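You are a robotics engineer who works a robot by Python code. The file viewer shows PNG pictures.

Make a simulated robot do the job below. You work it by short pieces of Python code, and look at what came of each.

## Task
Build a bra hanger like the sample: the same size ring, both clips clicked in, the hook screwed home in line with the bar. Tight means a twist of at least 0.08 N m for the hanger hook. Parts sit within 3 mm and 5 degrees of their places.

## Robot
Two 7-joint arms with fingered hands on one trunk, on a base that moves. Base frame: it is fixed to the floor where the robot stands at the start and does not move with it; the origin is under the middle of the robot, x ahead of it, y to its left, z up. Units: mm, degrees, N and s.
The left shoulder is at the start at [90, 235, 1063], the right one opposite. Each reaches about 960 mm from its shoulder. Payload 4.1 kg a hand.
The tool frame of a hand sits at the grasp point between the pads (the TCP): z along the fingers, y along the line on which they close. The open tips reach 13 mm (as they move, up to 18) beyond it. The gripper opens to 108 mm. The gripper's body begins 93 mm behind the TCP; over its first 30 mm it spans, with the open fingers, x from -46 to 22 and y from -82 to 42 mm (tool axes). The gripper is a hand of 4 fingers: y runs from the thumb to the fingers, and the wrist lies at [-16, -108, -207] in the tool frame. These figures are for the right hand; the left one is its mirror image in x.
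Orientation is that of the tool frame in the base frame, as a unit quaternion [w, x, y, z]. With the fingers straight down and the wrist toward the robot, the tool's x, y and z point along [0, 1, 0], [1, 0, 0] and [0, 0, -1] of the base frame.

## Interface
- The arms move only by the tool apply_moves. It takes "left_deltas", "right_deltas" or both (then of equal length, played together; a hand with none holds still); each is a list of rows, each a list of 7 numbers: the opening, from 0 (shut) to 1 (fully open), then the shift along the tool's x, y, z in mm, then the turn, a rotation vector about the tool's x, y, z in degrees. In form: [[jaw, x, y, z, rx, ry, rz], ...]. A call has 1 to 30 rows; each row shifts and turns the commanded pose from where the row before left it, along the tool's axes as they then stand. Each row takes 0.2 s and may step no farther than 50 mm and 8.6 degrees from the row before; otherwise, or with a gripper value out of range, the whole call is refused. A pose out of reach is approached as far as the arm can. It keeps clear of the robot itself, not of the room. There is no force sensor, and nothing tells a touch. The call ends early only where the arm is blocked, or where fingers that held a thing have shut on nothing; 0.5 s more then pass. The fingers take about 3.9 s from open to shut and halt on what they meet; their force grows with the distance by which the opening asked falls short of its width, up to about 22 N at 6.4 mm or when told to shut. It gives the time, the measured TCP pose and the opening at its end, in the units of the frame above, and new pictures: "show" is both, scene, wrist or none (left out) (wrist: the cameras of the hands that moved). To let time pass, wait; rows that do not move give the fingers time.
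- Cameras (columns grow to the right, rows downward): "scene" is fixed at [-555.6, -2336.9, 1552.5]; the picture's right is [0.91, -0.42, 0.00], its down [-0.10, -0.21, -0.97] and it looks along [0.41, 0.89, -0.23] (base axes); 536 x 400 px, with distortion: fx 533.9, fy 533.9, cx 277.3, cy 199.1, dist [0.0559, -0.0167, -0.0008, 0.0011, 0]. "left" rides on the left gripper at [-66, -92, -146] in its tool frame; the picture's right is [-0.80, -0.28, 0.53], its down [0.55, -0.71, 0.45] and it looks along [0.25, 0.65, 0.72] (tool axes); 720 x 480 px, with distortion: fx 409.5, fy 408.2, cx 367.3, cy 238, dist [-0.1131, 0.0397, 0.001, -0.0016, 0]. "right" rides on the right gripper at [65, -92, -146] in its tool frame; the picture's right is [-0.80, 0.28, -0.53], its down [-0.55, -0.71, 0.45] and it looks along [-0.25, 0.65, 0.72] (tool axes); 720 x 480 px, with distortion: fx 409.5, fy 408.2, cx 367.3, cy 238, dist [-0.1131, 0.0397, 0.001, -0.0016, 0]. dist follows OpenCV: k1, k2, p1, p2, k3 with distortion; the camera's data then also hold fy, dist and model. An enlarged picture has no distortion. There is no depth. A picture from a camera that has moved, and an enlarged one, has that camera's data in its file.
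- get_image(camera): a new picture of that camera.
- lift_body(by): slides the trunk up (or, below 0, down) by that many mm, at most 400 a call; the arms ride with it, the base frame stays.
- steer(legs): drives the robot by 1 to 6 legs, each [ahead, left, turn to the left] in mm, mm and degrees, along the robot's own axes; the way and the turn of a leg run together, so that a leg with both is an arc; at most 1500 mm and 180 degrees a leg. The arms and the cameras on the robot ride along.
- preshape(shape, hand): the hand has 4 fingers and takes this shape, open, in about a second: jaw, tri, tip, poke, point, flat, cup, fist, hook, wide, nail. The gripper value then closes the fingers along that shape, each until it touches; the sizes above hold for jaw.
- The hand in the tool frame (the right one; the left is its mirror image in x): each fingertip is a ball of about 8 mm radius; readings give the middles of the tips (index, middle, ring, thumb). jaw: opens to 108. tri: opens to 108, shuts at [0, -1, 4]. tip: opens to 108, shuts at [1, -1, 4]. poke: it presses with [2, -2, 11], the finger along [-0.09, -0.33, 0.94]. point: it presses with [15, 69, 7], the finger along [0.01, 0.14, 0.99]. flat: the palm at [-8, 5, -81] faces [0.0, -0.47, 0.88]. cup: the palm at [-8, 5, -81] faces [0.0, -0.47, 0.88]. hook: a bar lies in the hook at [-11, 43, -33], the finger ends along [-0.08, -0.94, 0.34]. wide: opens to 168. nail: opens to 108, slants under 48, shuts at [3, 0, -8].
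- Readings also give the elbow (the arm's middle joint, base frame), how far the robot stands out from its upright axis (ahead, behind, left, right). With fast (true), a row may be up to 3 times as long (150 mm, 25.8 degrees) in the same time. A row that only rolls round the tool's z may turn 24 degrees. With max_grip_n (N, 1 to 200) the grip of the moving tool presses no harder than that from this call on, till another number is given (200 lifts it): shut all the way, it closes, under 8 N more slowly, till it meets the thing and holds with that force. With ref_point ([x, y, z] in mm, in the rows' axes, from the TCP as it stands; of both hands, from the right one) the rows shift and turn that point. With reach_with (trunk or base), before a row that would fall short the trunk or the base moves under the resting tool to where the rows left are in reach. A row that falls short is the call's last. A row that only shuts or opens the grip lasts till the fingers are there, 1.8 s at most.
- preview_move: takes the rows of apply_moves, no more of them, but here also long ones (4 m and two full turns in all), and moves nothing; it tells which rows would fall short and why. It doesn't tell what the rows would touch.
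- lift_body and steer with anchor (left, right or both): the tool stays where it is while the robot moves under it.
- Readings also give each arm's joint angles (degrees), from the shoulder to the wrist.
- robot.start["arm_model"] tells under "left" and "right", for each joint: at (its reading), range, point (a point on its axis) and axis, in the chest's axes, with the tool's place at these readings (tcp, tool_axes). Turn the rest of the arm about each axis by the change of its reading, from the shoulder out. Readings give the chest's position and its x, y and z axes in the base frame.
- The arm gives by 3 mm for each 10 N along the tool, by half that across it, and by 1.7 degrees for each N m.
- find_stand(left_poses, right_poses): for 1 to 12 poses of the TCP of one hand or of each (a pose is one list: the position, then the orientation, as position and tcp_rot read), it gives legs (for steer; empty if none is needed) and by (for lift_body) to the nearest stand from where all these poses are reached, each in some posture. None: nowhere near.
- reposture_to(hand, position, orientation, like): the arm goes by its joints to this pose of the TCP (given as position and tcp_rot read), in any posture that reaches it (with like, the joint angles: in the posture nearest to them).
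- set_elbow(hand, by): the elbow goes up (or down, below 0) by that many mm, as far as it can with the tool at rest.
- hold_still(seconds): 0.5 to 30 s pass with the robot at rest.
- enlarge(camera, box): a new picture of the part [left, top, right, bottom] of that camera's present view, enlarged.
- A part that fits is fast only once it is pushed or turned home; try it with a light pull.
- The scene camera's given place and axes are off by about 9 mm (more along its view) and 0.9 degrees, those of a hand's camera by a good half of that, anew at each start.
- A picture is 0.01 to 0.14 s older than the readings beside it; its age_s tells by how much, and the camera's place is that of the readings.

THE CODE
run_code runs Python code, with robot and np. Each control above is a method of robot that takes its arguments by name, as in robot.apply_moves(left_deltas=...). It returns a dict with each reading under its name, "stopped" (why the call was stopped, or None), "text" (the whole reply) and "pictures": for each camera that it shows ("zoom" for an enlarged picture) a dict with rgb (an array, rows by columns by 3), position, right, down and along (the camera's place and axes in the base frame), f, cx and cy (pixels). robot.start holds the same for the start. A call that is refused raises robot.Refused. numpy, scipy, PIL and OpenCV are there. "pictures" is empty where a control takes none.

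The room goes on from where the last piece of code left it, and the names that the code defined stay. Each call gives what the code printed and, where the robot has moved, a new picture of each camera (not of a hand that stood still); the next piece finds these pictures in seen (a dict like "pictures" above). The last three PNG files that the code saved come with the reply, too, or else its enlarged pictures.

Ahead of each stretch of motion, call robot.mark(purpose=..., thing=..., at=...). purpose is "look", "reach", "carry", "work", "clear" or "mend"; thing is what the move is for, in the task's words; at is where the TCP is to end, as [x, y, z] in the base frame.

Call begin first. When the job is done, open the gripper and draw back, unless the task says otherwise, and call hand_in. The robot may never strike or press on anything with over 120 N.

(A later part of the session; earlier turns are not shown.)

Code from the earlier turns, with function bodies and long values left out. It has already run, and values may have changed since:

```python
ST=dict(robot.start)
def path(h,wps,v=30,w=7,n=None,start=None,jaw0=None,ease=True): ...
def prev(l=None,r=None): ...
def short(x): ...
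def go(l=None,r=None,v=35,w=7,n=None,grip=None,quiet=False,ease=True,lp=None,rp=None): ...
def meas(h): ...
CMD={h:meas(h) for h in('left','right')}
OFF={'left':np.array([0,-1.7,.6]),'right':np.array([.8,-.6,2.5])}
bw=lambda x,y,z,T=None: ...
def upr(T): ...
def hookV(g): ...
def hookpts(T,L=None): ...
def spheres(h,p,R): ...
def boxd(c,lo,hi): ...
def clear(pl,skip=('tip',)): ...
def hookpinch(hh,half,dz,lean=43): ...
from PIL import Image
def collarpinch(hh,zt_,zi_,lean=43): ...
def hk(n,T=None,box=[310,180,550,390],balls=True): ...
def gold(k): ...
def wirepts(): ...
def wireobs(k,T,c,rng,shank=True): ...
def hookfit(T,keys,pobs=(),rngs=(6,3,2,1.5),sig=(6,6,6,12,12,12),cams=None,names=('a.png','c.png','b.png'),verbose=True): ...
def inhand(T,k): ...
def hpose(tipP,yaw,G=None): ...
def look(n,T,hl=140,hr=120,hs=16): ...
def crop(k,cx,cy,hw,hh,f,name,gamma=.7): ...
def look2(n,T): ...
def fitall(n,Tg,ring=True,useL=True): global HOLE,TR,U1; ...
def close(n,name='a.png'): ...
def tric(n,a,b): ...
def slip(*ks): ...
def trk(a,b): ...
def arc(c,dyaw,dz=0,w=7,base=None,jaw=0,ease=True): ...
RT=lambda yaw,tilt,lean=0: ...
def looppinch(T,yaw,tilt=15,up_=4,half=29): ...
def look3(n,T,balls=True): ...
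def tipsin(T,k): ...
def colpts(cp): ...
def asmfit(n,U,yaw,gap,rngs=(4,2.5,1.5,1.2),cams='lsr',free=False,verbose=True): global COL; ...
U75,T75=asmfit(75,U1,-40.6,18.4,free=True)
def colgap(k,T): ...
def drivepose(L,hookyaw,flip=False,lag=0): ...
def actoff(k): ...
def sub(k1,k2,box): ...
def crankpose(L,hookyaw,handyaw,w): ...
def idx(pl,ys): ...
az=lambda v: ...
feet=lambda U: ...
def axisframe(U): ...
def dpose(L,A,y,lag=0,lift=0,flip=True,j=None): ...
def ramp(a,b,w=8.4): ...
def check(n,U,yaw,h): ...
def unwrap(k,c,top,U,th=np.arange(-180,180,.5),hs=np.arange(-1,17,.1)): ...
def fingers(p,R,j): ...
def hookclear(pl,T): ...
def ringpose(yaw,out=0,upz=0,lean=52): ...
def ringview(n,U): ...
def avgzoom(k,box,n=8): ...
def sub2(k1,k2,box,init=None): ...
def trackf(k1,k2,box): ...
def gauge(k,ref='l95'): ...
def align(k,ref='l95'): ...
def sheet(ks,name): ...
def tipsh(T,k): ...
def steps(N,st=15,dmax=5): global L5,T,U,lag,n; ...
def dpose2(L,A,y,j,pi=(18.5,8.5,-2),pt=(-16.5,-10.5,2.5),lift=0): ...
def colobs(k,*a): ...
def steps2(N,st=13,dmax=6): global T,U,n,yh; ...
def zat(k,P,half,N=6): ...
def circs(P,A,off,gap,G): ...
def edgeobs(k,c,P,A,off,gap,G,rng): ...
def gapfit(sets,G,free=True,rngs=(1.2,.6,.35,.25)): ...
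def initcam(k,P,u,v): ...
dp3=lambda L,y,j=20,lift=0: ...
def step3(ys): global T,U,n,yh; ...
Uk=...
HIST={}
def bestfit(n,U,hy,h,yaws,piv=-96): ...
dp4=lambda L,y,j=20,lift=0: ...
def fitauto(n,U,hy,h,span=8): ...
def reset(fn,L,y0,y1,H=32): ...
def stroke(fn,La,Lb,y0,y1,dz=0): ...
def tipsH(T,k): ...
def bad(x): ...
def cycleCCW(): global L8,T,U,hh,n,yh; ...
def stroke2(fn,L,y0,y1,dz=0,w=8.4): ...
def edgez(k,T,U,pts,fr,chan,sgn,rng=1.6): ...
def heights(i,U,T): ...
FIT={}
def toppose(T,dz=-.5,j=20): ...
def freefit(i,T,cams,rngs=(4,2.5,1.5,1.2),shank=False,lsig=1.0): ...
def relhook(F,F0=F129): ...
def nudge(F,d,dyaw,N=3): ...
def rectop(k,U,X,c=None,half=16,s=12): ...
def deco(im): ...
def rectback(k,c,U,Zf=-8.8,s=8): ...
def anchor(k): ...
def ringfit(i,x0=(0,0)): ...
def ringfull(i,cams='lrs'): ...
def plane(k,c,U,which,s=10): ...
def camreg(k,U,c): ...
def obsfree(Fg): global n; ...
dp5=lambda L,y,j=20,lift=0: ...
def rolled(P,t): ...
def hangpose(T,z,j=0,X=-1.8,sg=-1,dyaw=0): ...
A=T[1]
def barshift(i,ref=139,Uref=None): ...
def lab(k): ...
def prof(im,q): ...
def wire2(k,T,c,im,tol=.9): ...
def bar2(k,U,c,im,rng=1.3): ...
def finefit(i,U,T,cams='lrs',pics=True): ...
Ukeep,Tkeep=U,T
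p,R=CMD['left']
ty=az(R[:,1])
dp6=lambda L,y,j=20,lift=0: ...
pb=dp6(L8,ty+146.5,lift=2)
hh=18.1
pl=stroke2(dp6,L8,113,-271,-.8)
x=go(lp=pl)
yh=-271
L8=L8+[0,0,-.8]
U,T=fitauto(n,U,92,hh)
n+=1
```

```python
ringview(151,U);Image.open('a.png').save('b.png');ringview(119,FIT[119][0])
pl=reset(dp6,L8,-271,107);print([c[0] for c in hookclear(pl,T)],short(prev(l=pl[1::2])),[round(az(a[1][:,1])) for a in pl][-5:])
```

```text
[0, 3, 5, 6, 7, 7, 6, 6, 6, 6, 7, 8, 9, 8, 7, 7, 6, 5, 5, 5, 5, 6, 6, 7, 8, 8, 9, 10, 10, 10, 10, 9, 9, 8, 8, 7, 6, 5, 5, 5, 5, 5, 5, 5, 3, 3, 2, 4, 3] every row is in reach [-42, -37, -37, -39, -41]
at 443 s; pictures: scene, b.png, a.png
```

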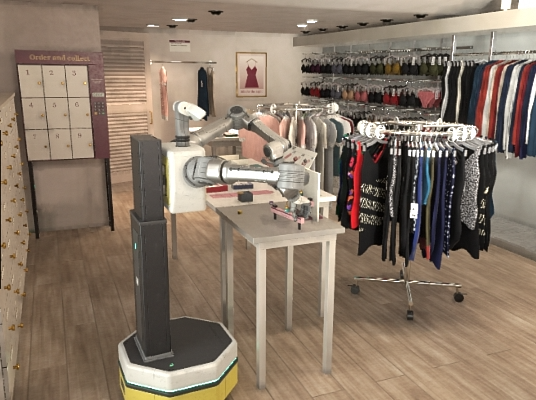

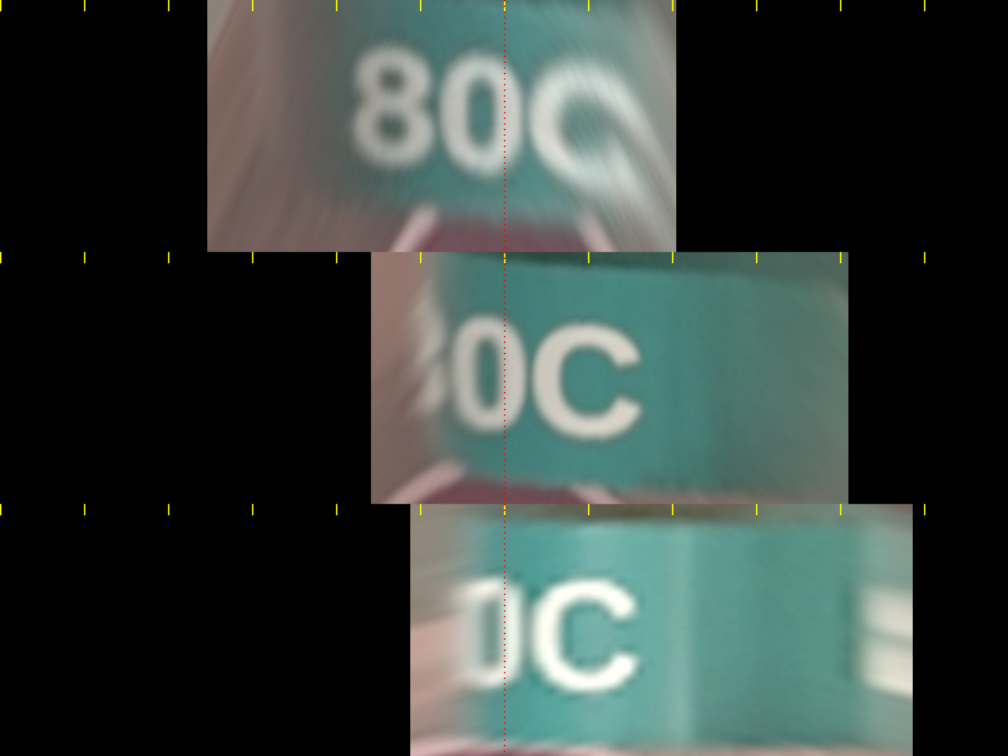

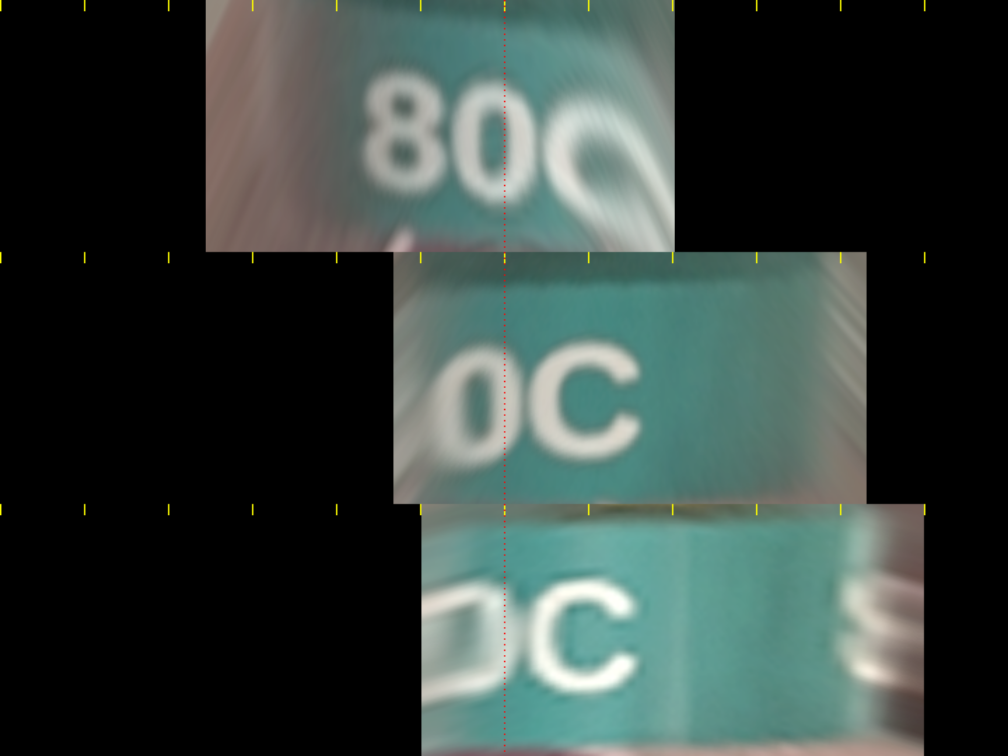

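```python
def resetCW():
    global U,T,n,L8,yh
    x=go(lp=reset(dp6,L8,-271,106),quiet=True);yh=102
    if bad(x): CMD['left']=meas('left');return False
    print('q',ST['left_joint angles'])
    look3(n,T);U,T=fitauto(n,U,94.7,hh);FIT[n]=(U,T);t=tipsH(T,'l%d'%n);n+=1
    ok=t[0,1]<-7 and t[1,1]>8 and np.linalg.norm((bw(0,0,57.8,T)-L8)[:2])<3.5
    if ok: L8=(bw(0,0,57.8,T)+L8)/2
    return ok
def turnCW(y1=-271):
    global U,T,n,L8,hh,yh
    dz=-.8*min(1,(yh-y1-13)/360);x=go(lp=stroke2(dp6,L8,yh,y1,dz),quiet=True);yh=y1;L8=L8+[0,0,dz];hh+=dz
    if bad(x): CMD['left']=meas('left');return False
    print('q',ST['left_joint angles'])
    look3(n,T);U,T=fitauto(n,U,y1+365.5,hh);FIT[n]=(U,T);print(heights(n,U,T));n+=1
    return abs((az(T[1][:,0])-y1-5.5+180)%360-180)<4
hh=17.9
print(resetCW() and turnCW() and resetCW() and turnCW(),hh)
```

```text
q [136.1, 28.7, -141.9, 116.7, 21.2, -7.9, 131.8]
152 bar [550.  -62.  853.8] yaw 97.9 up [0.015 0.015 1.   ] | hook yaw 93.9 rel -4.0 (sd 1.0) height 17.81 (sd 0.19) loop c [551.3 -60.6 942.2] n 55 38 8 rms 0.50 cam [ 0.6 -0.3 -0.5 -0.1  0.  -0.   0.4 -0.1  0.5]
tips in hook frame [[-15.3, -10.4, 58.3], [11.0, 12.6, 61.3]]
actual-cmd [2.2 0.4 1.6] gap measure 19.60 (array([534.5,  43. , 802.6]), array([ 563.9, -168.5,  805.4]))
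yaw err L 0.08 R 0.43 w 19.2
q [109.3, 41.9, -101.7, 99.1, -81.4, 36.3, -156.3]
153 bar [550.1 -62.3 853.8] yaw 97.8 up [-0.002  0.013  1.   ] | hook yaw 94.2 rel -3.6 (sd 0.9) height 17.02 (sd 0.19) loop c [549.9 -61.2 941.4] n 58 40 8 rms 0.48 cam [ 1.  -0.1 -1.2 -0.1  0.1  0.   0.2 -0.5  0.6]
tips in hook frame [[-15.9, -9.0, 60.0], [15.9, 8.5, 65.1]]
actual-cmd [1.7 1.2 4. ] gap measure 18.62 (array([535.6,  42.9, 802.6]), array([ 564.7, -168.7,  805.3]))
yaw err L -0.17 R 0.43 w 20.7
[17.84 17.66]
q [136.4, 28.7, -142.3, 116.4, 19.3, -7.1, 133.6]
154 bar [549.2 -61.8 853.6] yaw 98.7 up [-0.008  0.011  1.   ] | hook yaw 94.7 rel -4.0 (sd 0.9) height 17.02 (sd 0.22) loop c [548.5 -60.8 941.2] n 59 40 7 rms 0.41 cam [ 0.5 -0.7 -0.3 -0.1  0.1  0.   0.6  0.1  0.4]
tips in hook frame [[-15.2, -12.0, 59.7], [11.4, 12.1, 64.4]]
actual-cmd [-0.1 -0.3  3.1] gap measure 18.61 (array([533.5,  43.2, 802.5]), array([ 565.8, -168. ,  805.1]))
yaw err L -0.07 R 0.37 w 20.8
q [110.0, 41.7, -102.5, 99.2, -81.4, 35.8, -155.8]
155 bar [549.7 -61.8 853.7] yaw 98.4 up [-0.007  0.013  1.   ] | hook yaw 94.0 rel -4.4 (sd 0.9) height 16.21 (sd 0.21) loop c [549.  -60.7 940.5] n 59 40 7 rms 0.42 cam [ 0.1  0.1 -0.3 -0.   0.  -0.   0.4 -0.2  0.5]
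tips in hook frame [[-16.5, -8.1, 60.9], [15.3, 10.4, 66.8]]
actual-cmd [0.1 0.9 5.7] gap measure 17.85 (array([534.4,  43.1, 802.5]), array([ 565.7, -168.1,  805.4]))
yaw err L 0.08 R 0.37 w 17.6
[17.07 16.88]
True 16.299999999999997
at 486 s; pictures: scene, a.png, c.png, b.png
```

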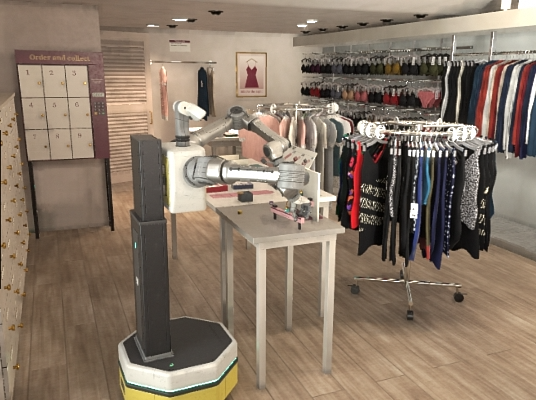

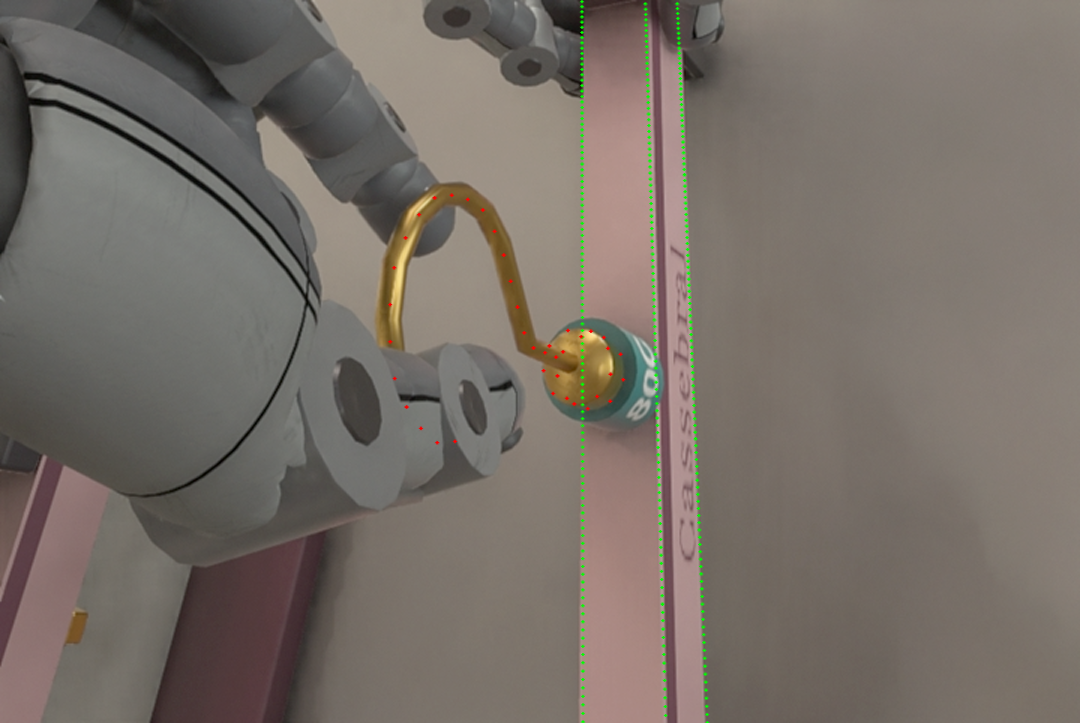

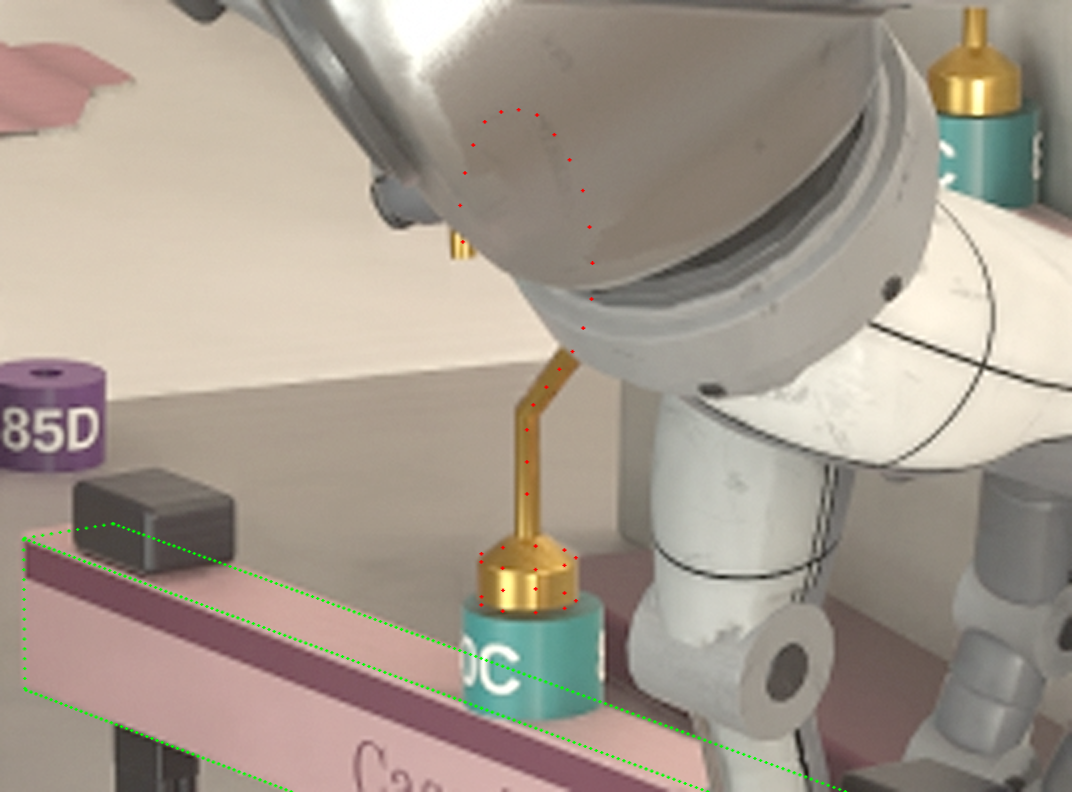

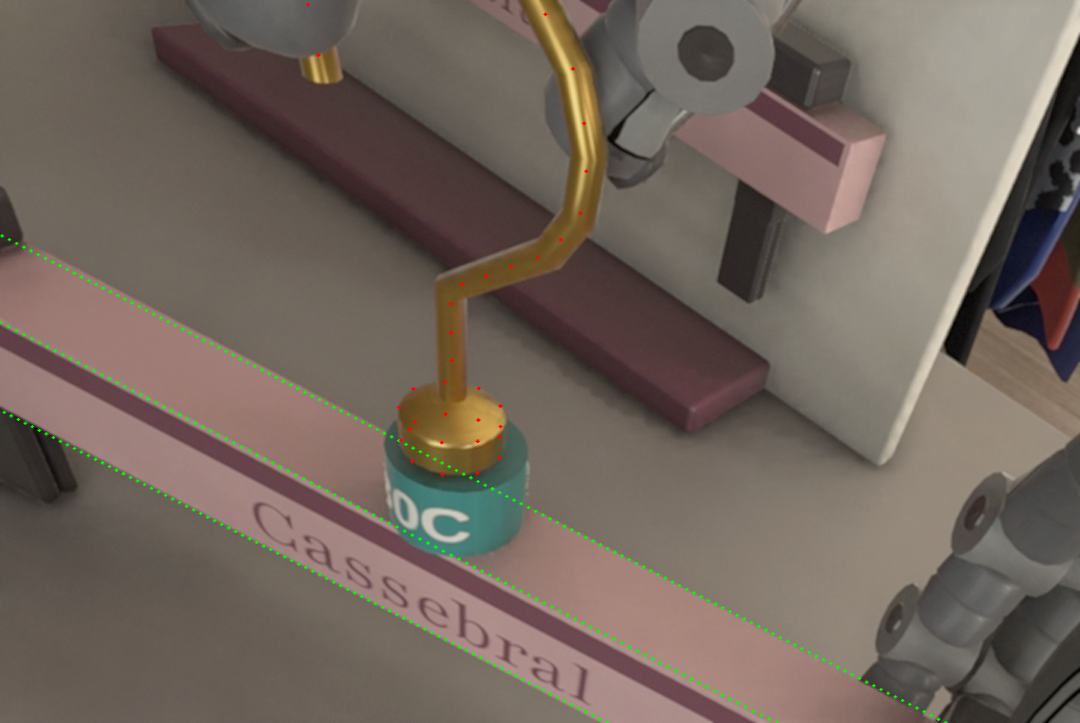

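```python
OFF['left']=np.array([0.4,0.5,5.2])
pl=reset(dp6,L8,-271,106);pl=[(p_+[0,0,max(0,5.5*(1-(i+1)/5))],R_,j) for i,(p_,R_,j) in enumerate(pl)]
x=go(lp=pl,quiet=True);yh=102;assert not bad(x)
look3(n,T);U,T=fitauto(n,U,94.2,hh);FIT[n]=(U,T);t=tipsH(T,'l%d'%n);o=actoff('l%d'%n);n+=1
if t[0,1]<-7 and t[1,1]>8 and np.linalg.norm((bw(0,0,57.8,T)-L8)[:2])<3.5:
    L8=(bw(0,0,57.8,T)+L8)/2;OFF['left']=np.array([0.5,0.6,(o[2]+5.2)/2])
    pl=stroke2(dp6,L8,102,-223,-.7-2.0);x=go(lp=pl);yh=-223;L8=L8+[0,0,-.7];OFF['left']=OFF['left']+[0,0,2.0];hh=15.7
    if bad(x): CMD['left']=meas('left')
    look3(n,T);U,T=fitauto(n,U,143,hh);FIT[n]=(U,T);print(heights(n,U,T));n+=1
```

```text
156 bar [550.  -62.  853.5] yaw 98.4 up [-0.007  0.012  1.   ] | hook yaw 93.6 rel -4.8 (sd 1.0) height 16.22 (sd 0.23) loop c [549.3 -61.  940.3] n 58 40 7 rms 0.47 cam [-0.   0.   0.4 -0.  -0.  -0.1  0.4 -0.   0.5]
tips in hook frame [[-13.3, -11.0, 55.8], [12.4, 12.9, 60.5]]
actual-cmd [1.1 0.3 4.7] gap measure 17.88 (array([534.7,  43. , 802.3]), array([ 565.9, -168.2,  805.1]))
yaw err L 0.18 R 0.44 w 20.8
t 506.2 left pos [548.2 -62.3 941.7] err [-0.882  0.973  5.175] rot err [0.18, 0.03, -0.32] w 20.2 
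  q [124.5, 30.0, -112.4, 101.4, -95.3, 49.8, -87.0] elbow [411.3, 222.2, 1365.4] chest [5.2, -1.2, 1118.3] 
  tips [[0.1, 16.9, 3.2], [8.7, -3.7, -51.2], [27.1, -7.1, -60.1], [1.5, -18.0, 2.5]]
157 bar [551.1 -61.8 853.5] yaw 97.7 up [-0.006  0.013  1.   ] | hook yaw 143.0 rel 45.3 (sd 1.0) height 15.66 (sd 0.19) loop c [550.6 -60.7 939.8] n 55 40 8 rms 0.49 cam [ 0.3  0.   0.2 -0.1  0.  -0.1  0.3 -0.1  0.6]
tips in hook frame [[-13.7, -5.7, 55.4], [17.2, 10.1, 58.8]]
actual-cmd [-0.5  1.   5.3] gap measure 17.20 (array([537.2,  43.4, 802.3]), array([ 565.6, -168.3,  805.2]))
yaw err L -0.32 R 0.35 w 20.2
[16.42 16.19]
at 506 s; pictures: scene, left, a.png, c.png, b.png
```

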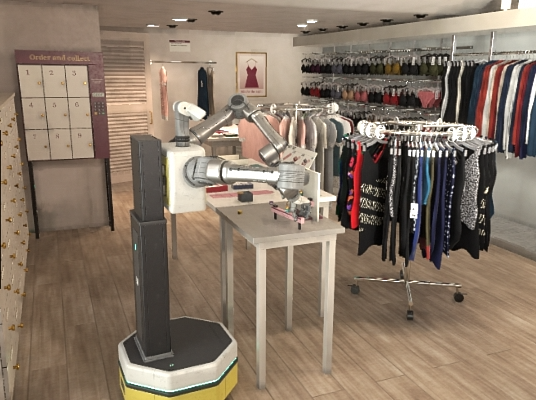

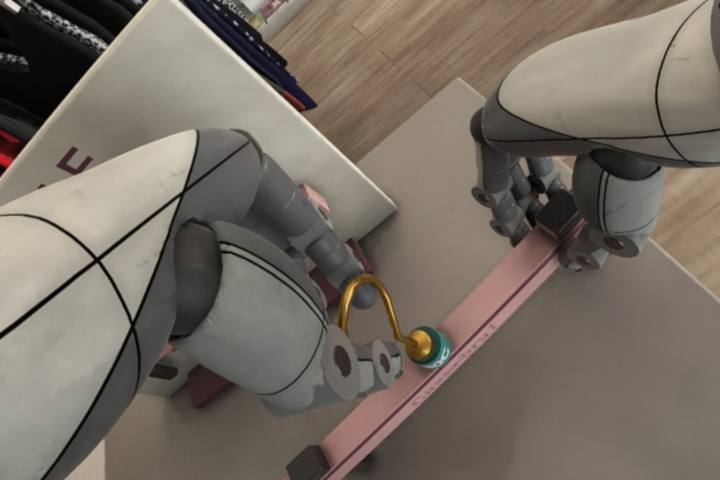

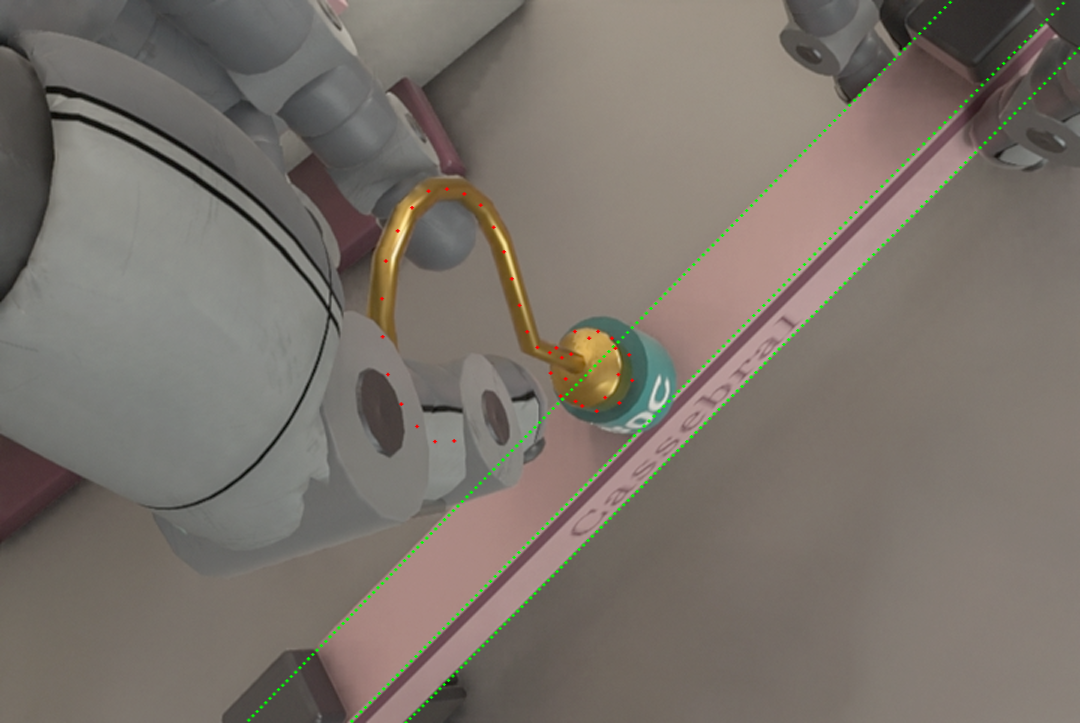

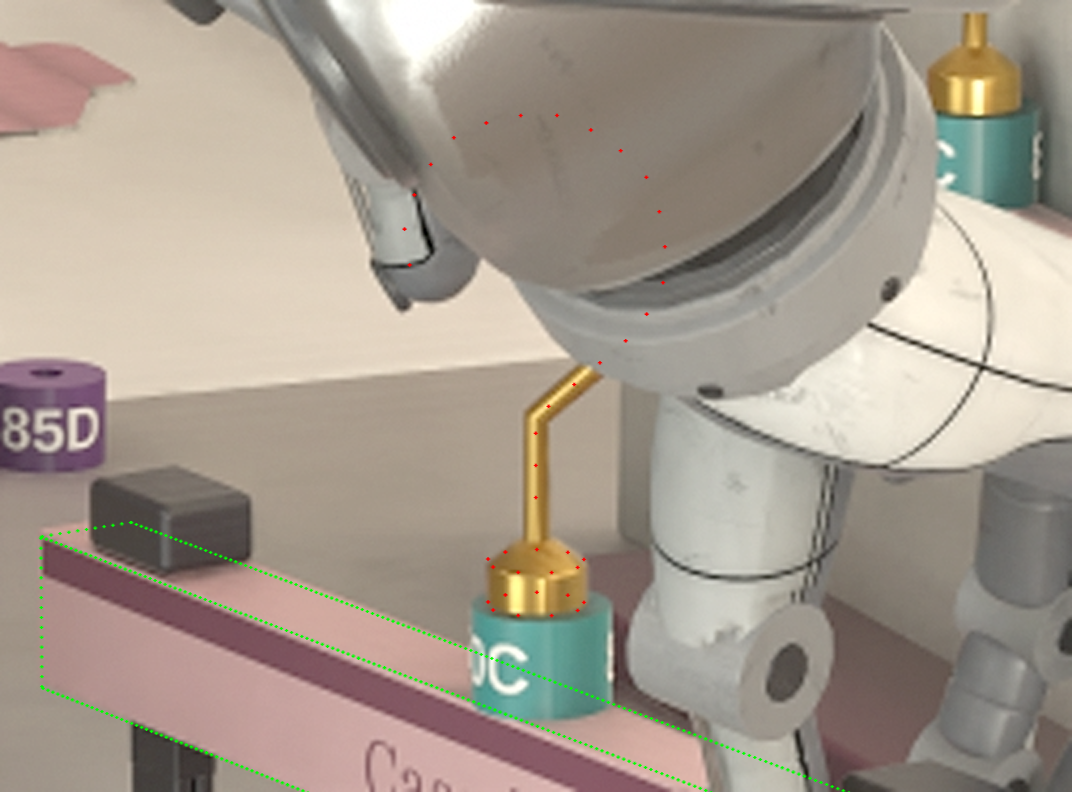

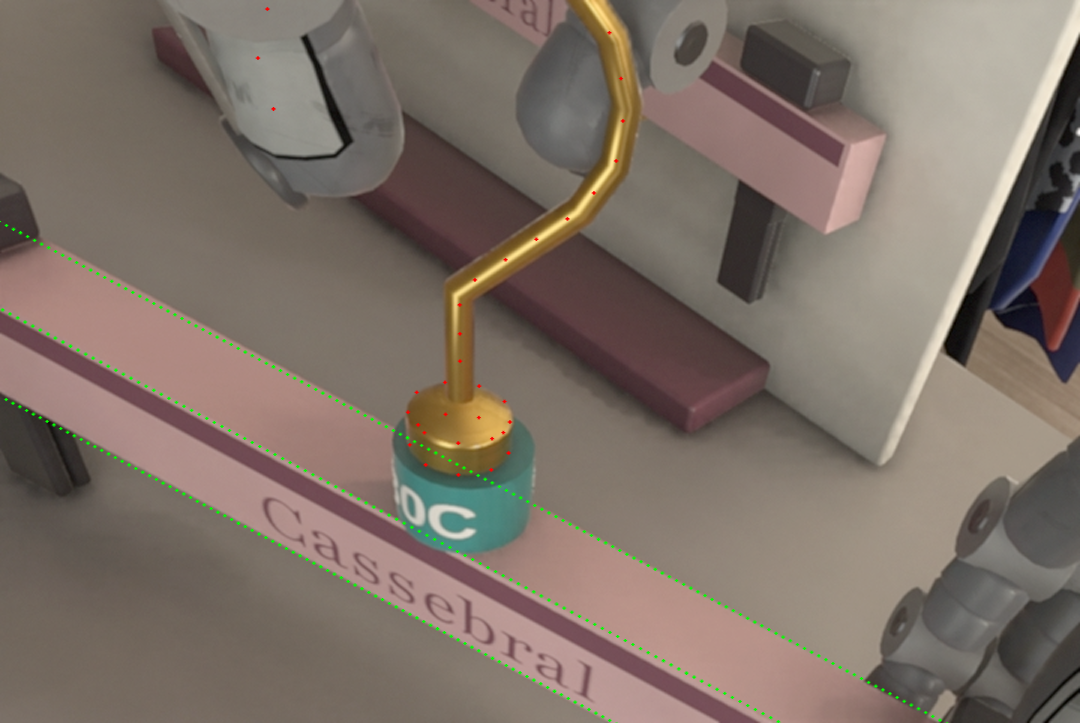

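```python
def tight(y1,Ln,w=7):
    global U,T,n,L8,yh
    ys=ramp(yh,y1,w) if abs(y1-yh)>9 else np.linspace(yh,y1,3)[1:];d0=CMD['left'][0]-dp6(Ln,yh)[0];N=len(ys)
    pl=[(lambda a:(a[0]+d0*(1-(i+1)/N)**1.5,a[1],a[2]))(dp6(Ln,y)) for i,y in enumerate(ys)]
    x=go(lp=pl,quiet=True);yh=y1;L8=Ln
    if bad(x): CMD['left']=meas('left')
    print('q',ST['left_joint angles'],ST['left_fingertips'][0],ST['left_fingertips'][3],'R',[a[1] for a in ST['right_fingertips']])
    look3(n,T);U,T=fitauto(n,U,y1+368,hh);FIT[n]=(U,T);print(heights(n,U,T));finefit(n,U,T);n+=1
OFF['left']=np.array([0.,0.9,5.6])
tight(-263,np.array([553.,-61.0,940.8]))
```

```text
q [114.0, 39.8, -106.9, 100.0, -86.4, 34.1, -141.5] [0.2, 17.5, 3.2] [1.3, -19.6, 3.0] R [14.2, 12.1, 10.3, -16.1]
158 bar [554.3 -61.5 854.4] yaw 96.2 up [-0.004  0.006  1.   ] | hook yaw 106.4 rel 10.2 (sd 1.0) height 15.66 (sd 0.20) loop c [554.  -61.  940.7] n 55 40 8 rms 0.43 cam [-0.2  0.5 -0.4 -0.  -0.  -0.1  0.4 -0.3  0.6]
tips in hook frame [[-16.2, -6.4, 56.0], [17.5, 8.9, 58.7]]
actual-cmd [0.8 1.1 4.3] gap measure 17.15 (array([543. ,  44.4, 804. ]), array([ 565.9, -168. ,  805.3]))
yaw err L -0.16 R 0.18 w 20.2
[16.31 16.18]
158 lrs REL 10.19 (sd 0.51) h 15.84 bar yaw 95.62 up [-0.007 -0.001  1.   ] n {'l158': 18, 'r158': 13, 's158': 8} {'l158': 67, 'r158': 65, 's158': 25} wire rms 0.09 w 3.90
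at 508 s; pictures: scene, left, a.png, b.png, c.png
```

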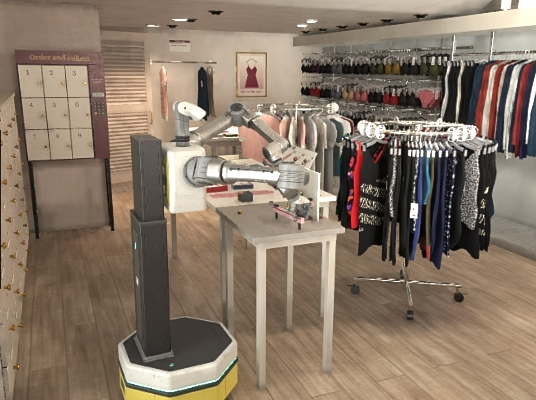

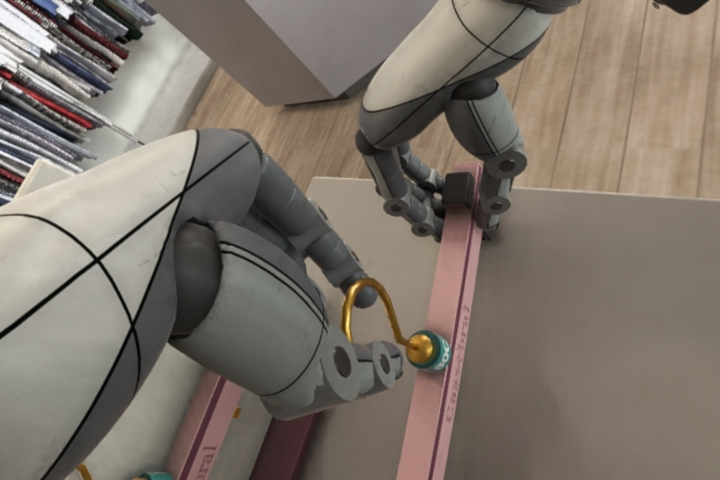

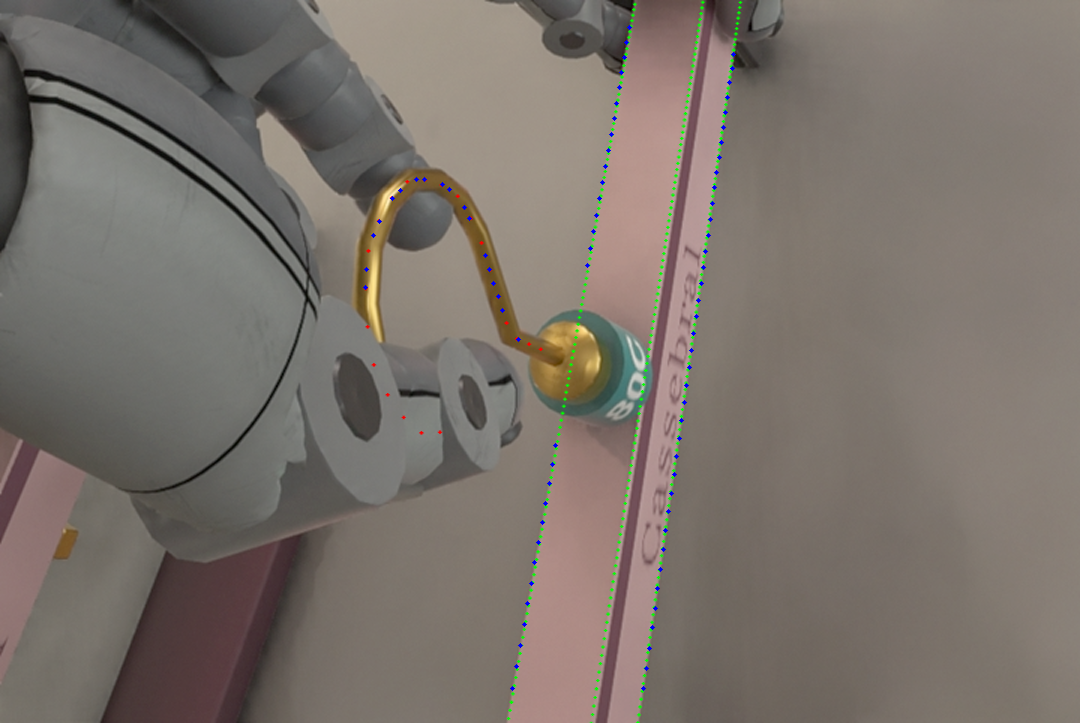

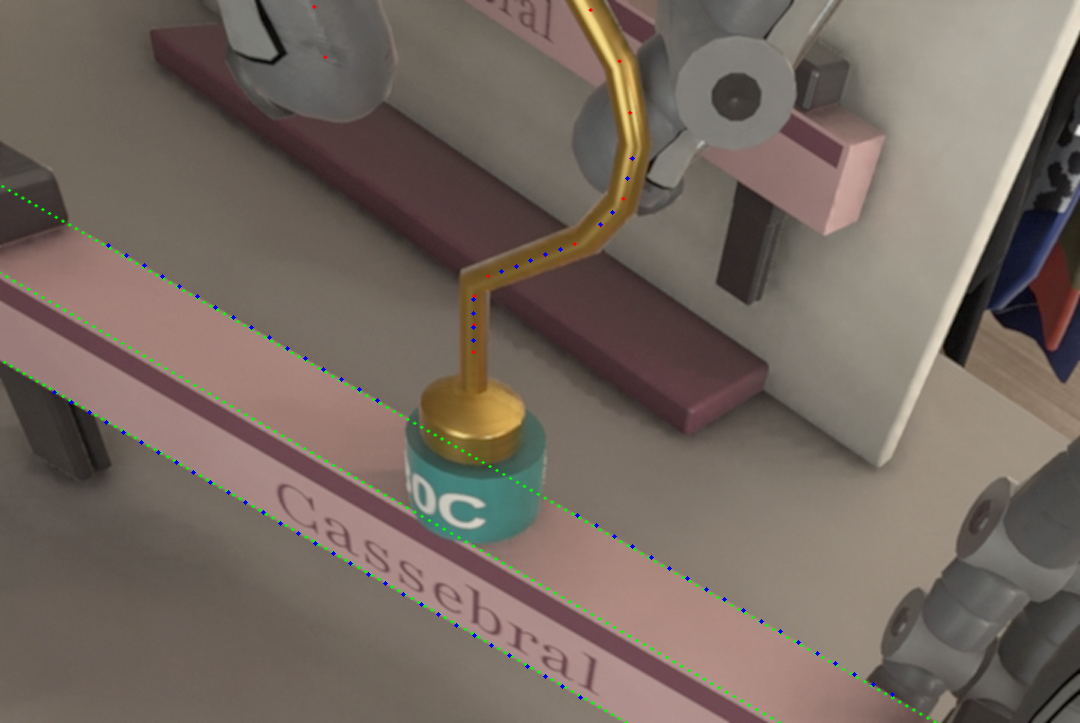

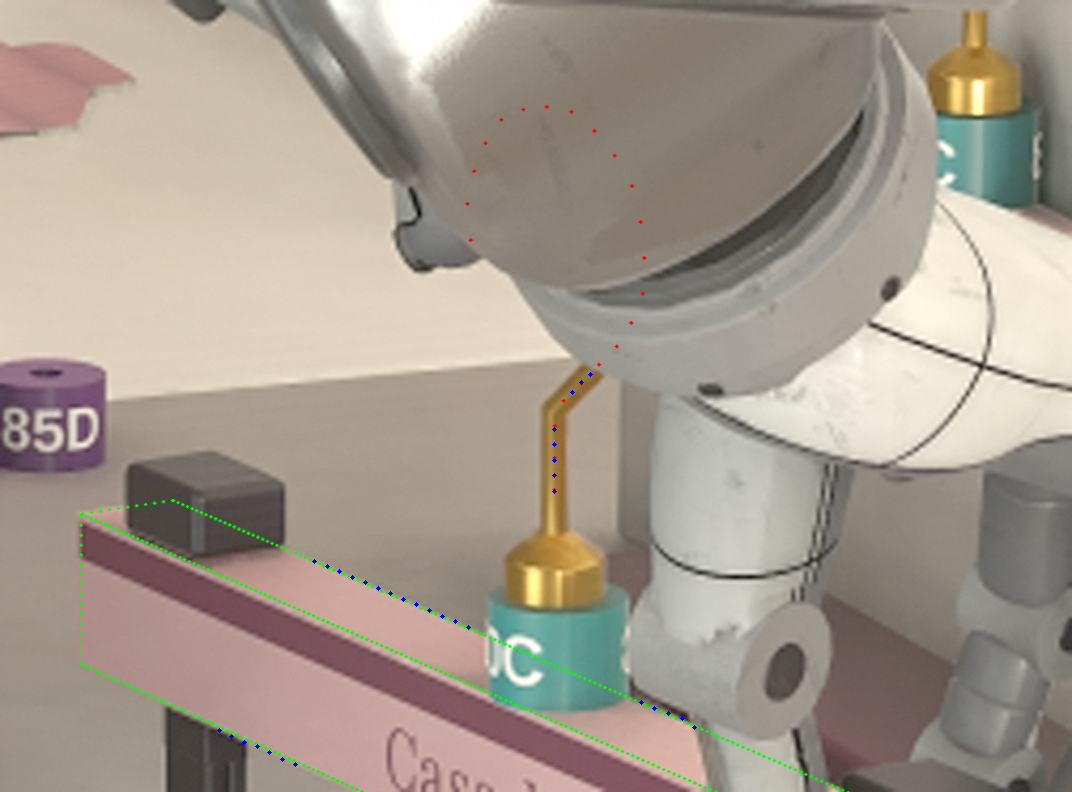

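```python
tight(-273,np.array([555.,-60.8,940.8]),5)
```

```text
q [108.7, 41.5, -102.7, 97.9, -79.5, 34.9, -160.5] [-0.2, 17.2, 4.4] [1.3, -19.6, 3.0] R [14.2, 12.1, 10.3, -16.1]
159 bar [554.8 -61.6 853.8] yaw 95.6 up [0.001 0.014 1.   ] | hook yaw 96.7 rel 1.1 (sd 0.9) height 15.62 (sd 0.19) loop c [554.9 -60.4 940. ] n 56 38 8 rms 0.47 cam [ 0.7 -0.1  0.5 -0.1  0.  -0.1  0.4 -0.1  0.7]
tips in hook frame [[-17.4, -6.7, 55.1], [16.1, 8.0, 59.4]]
actual-cmd [0.8 0.3 4.1] gap measure 17.21 (array([544.3,  44. , 802.5]), array([ 565.3, -168.5,  805.5]))
yaw err L 0.05 R 0.18 w 19.9
[16.36 16.22]
159 lrs REL 1.09 (sd 0.47) h 15.82 bar yaw 95.16 up [-0.     0.008  1.   ] n {'l159': 17, 'r159': 14, 's159': 8} {'l159': 65, 'r159': 65, 's159': 24} wire rms 0.08 w 3.89
at 509 s; pictures: scene, left, a.png, b.png, c.png
```

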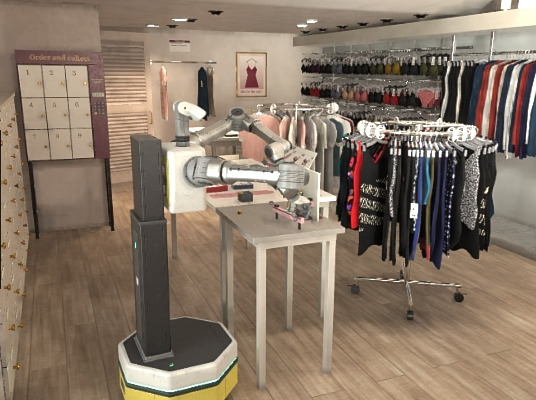

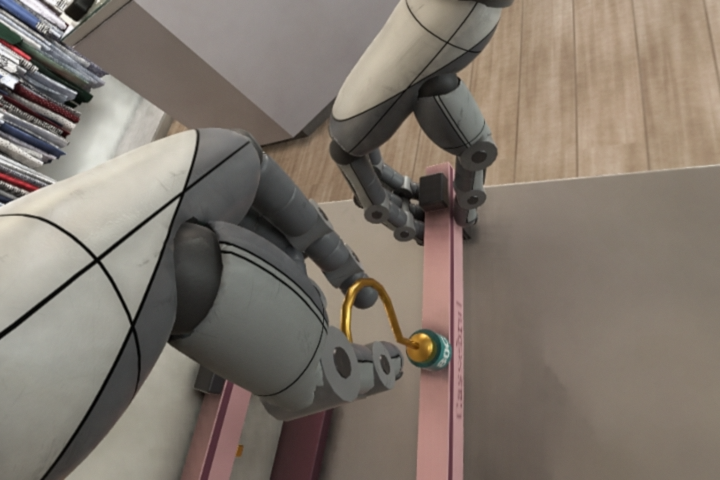

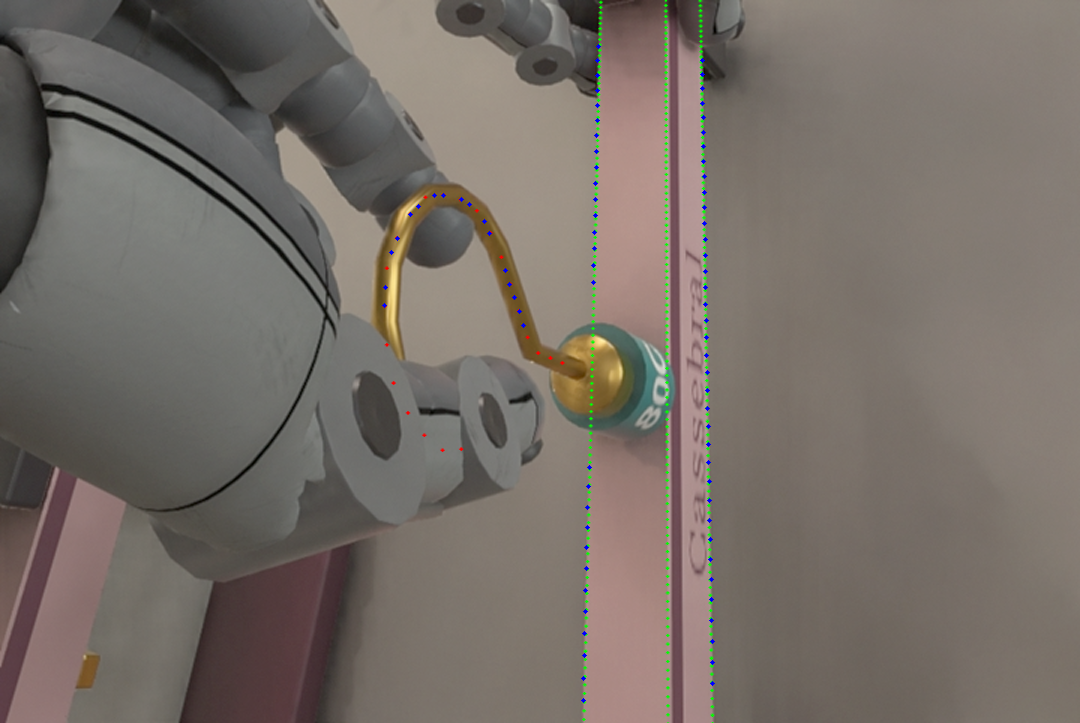

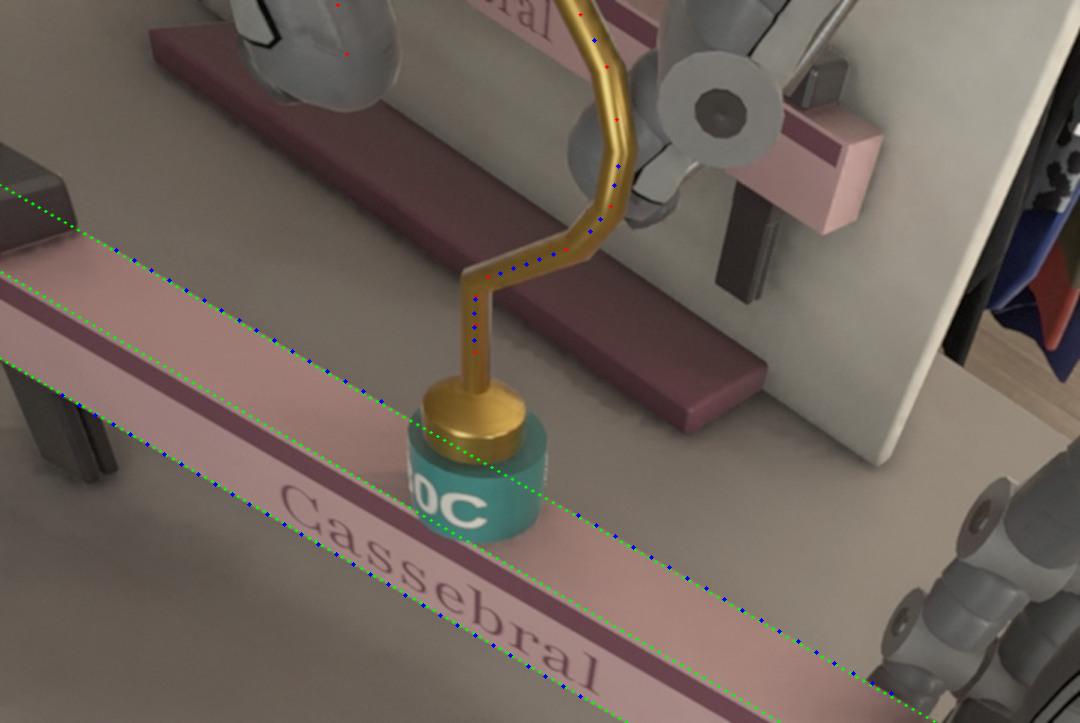

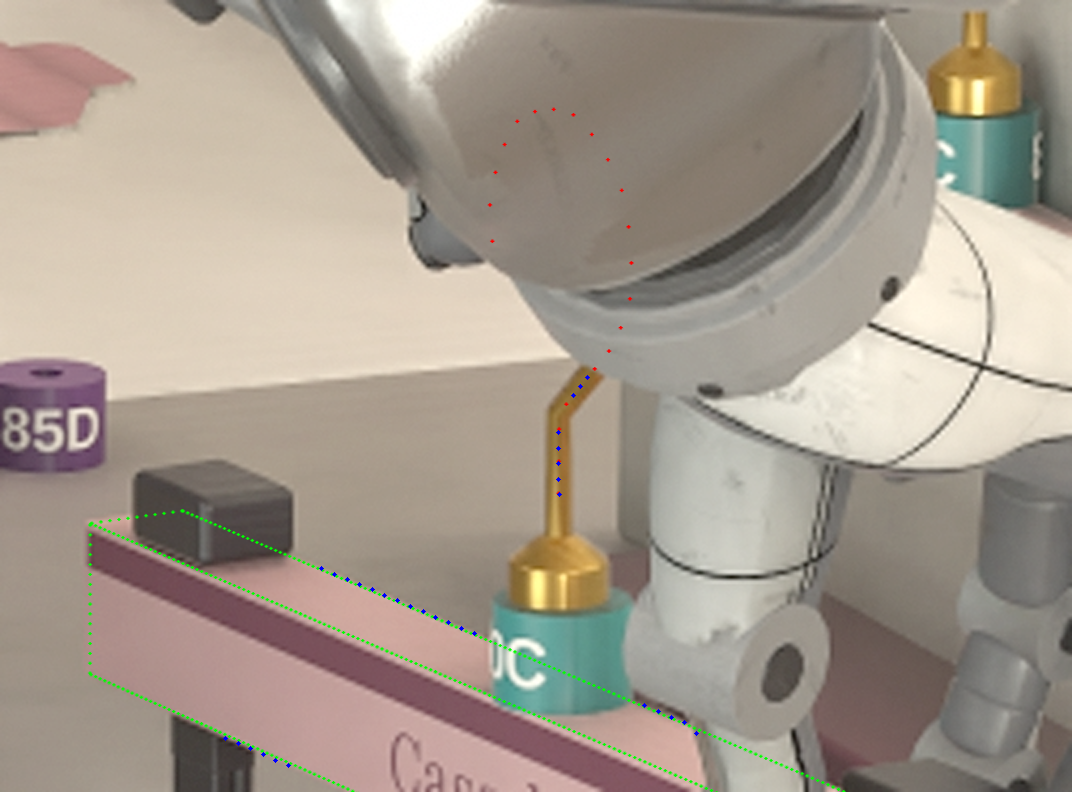

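```python
tight(-276,np.array([555.3,-60.6,941.0]),5)
```

```text
q [107.0, 41.9, -101.2, 97.3, -77.5, 35.6, -165.9] [-0.2, 17.2, 4.4] [1.0, -18.1, 3.2] R [14.2, 12.4, 9.0, -16.1]
160 bar [556.5 -61.3 853.5] yaw 94.6 up [-0.017  0.009  1.   ] | hook yaw 94.6 rel -0.0 (sd 0.9) height 15.72 (sd 0.18) loop c [555.  -60.5 939.8] n 56 40 8 rms 0.45 cam [ 0.2  0.5 -0.   0.  -0.  -0.1 -0.4 -0.2  0.7]
tips in hook frame [[-16.5, -6.0, 54.6], [15.7, 7.9, 58.8]]
actual-cmd [0.  0.8 3.4] gap measure 17.20 (array([548.8,  44.6, 802.6]), array([ 565.9, -168.3,  804.9]))
yaw err L 0.29 R 0.02 w 18.9
[16.35 16.28]
160 lrs REL 0.65 (sd 0.50) h 15.77 bar yaw 94.14 up [-0.017  0.007  1.   ] n {'l160': 15, 'r160': 14, 's160': 8} {'l160': 66, 'r160': 66, 's160': 23} wire rms 0.08 w 3.93
at 510 s; pictures: scene, a.png, b.png, c.png
```

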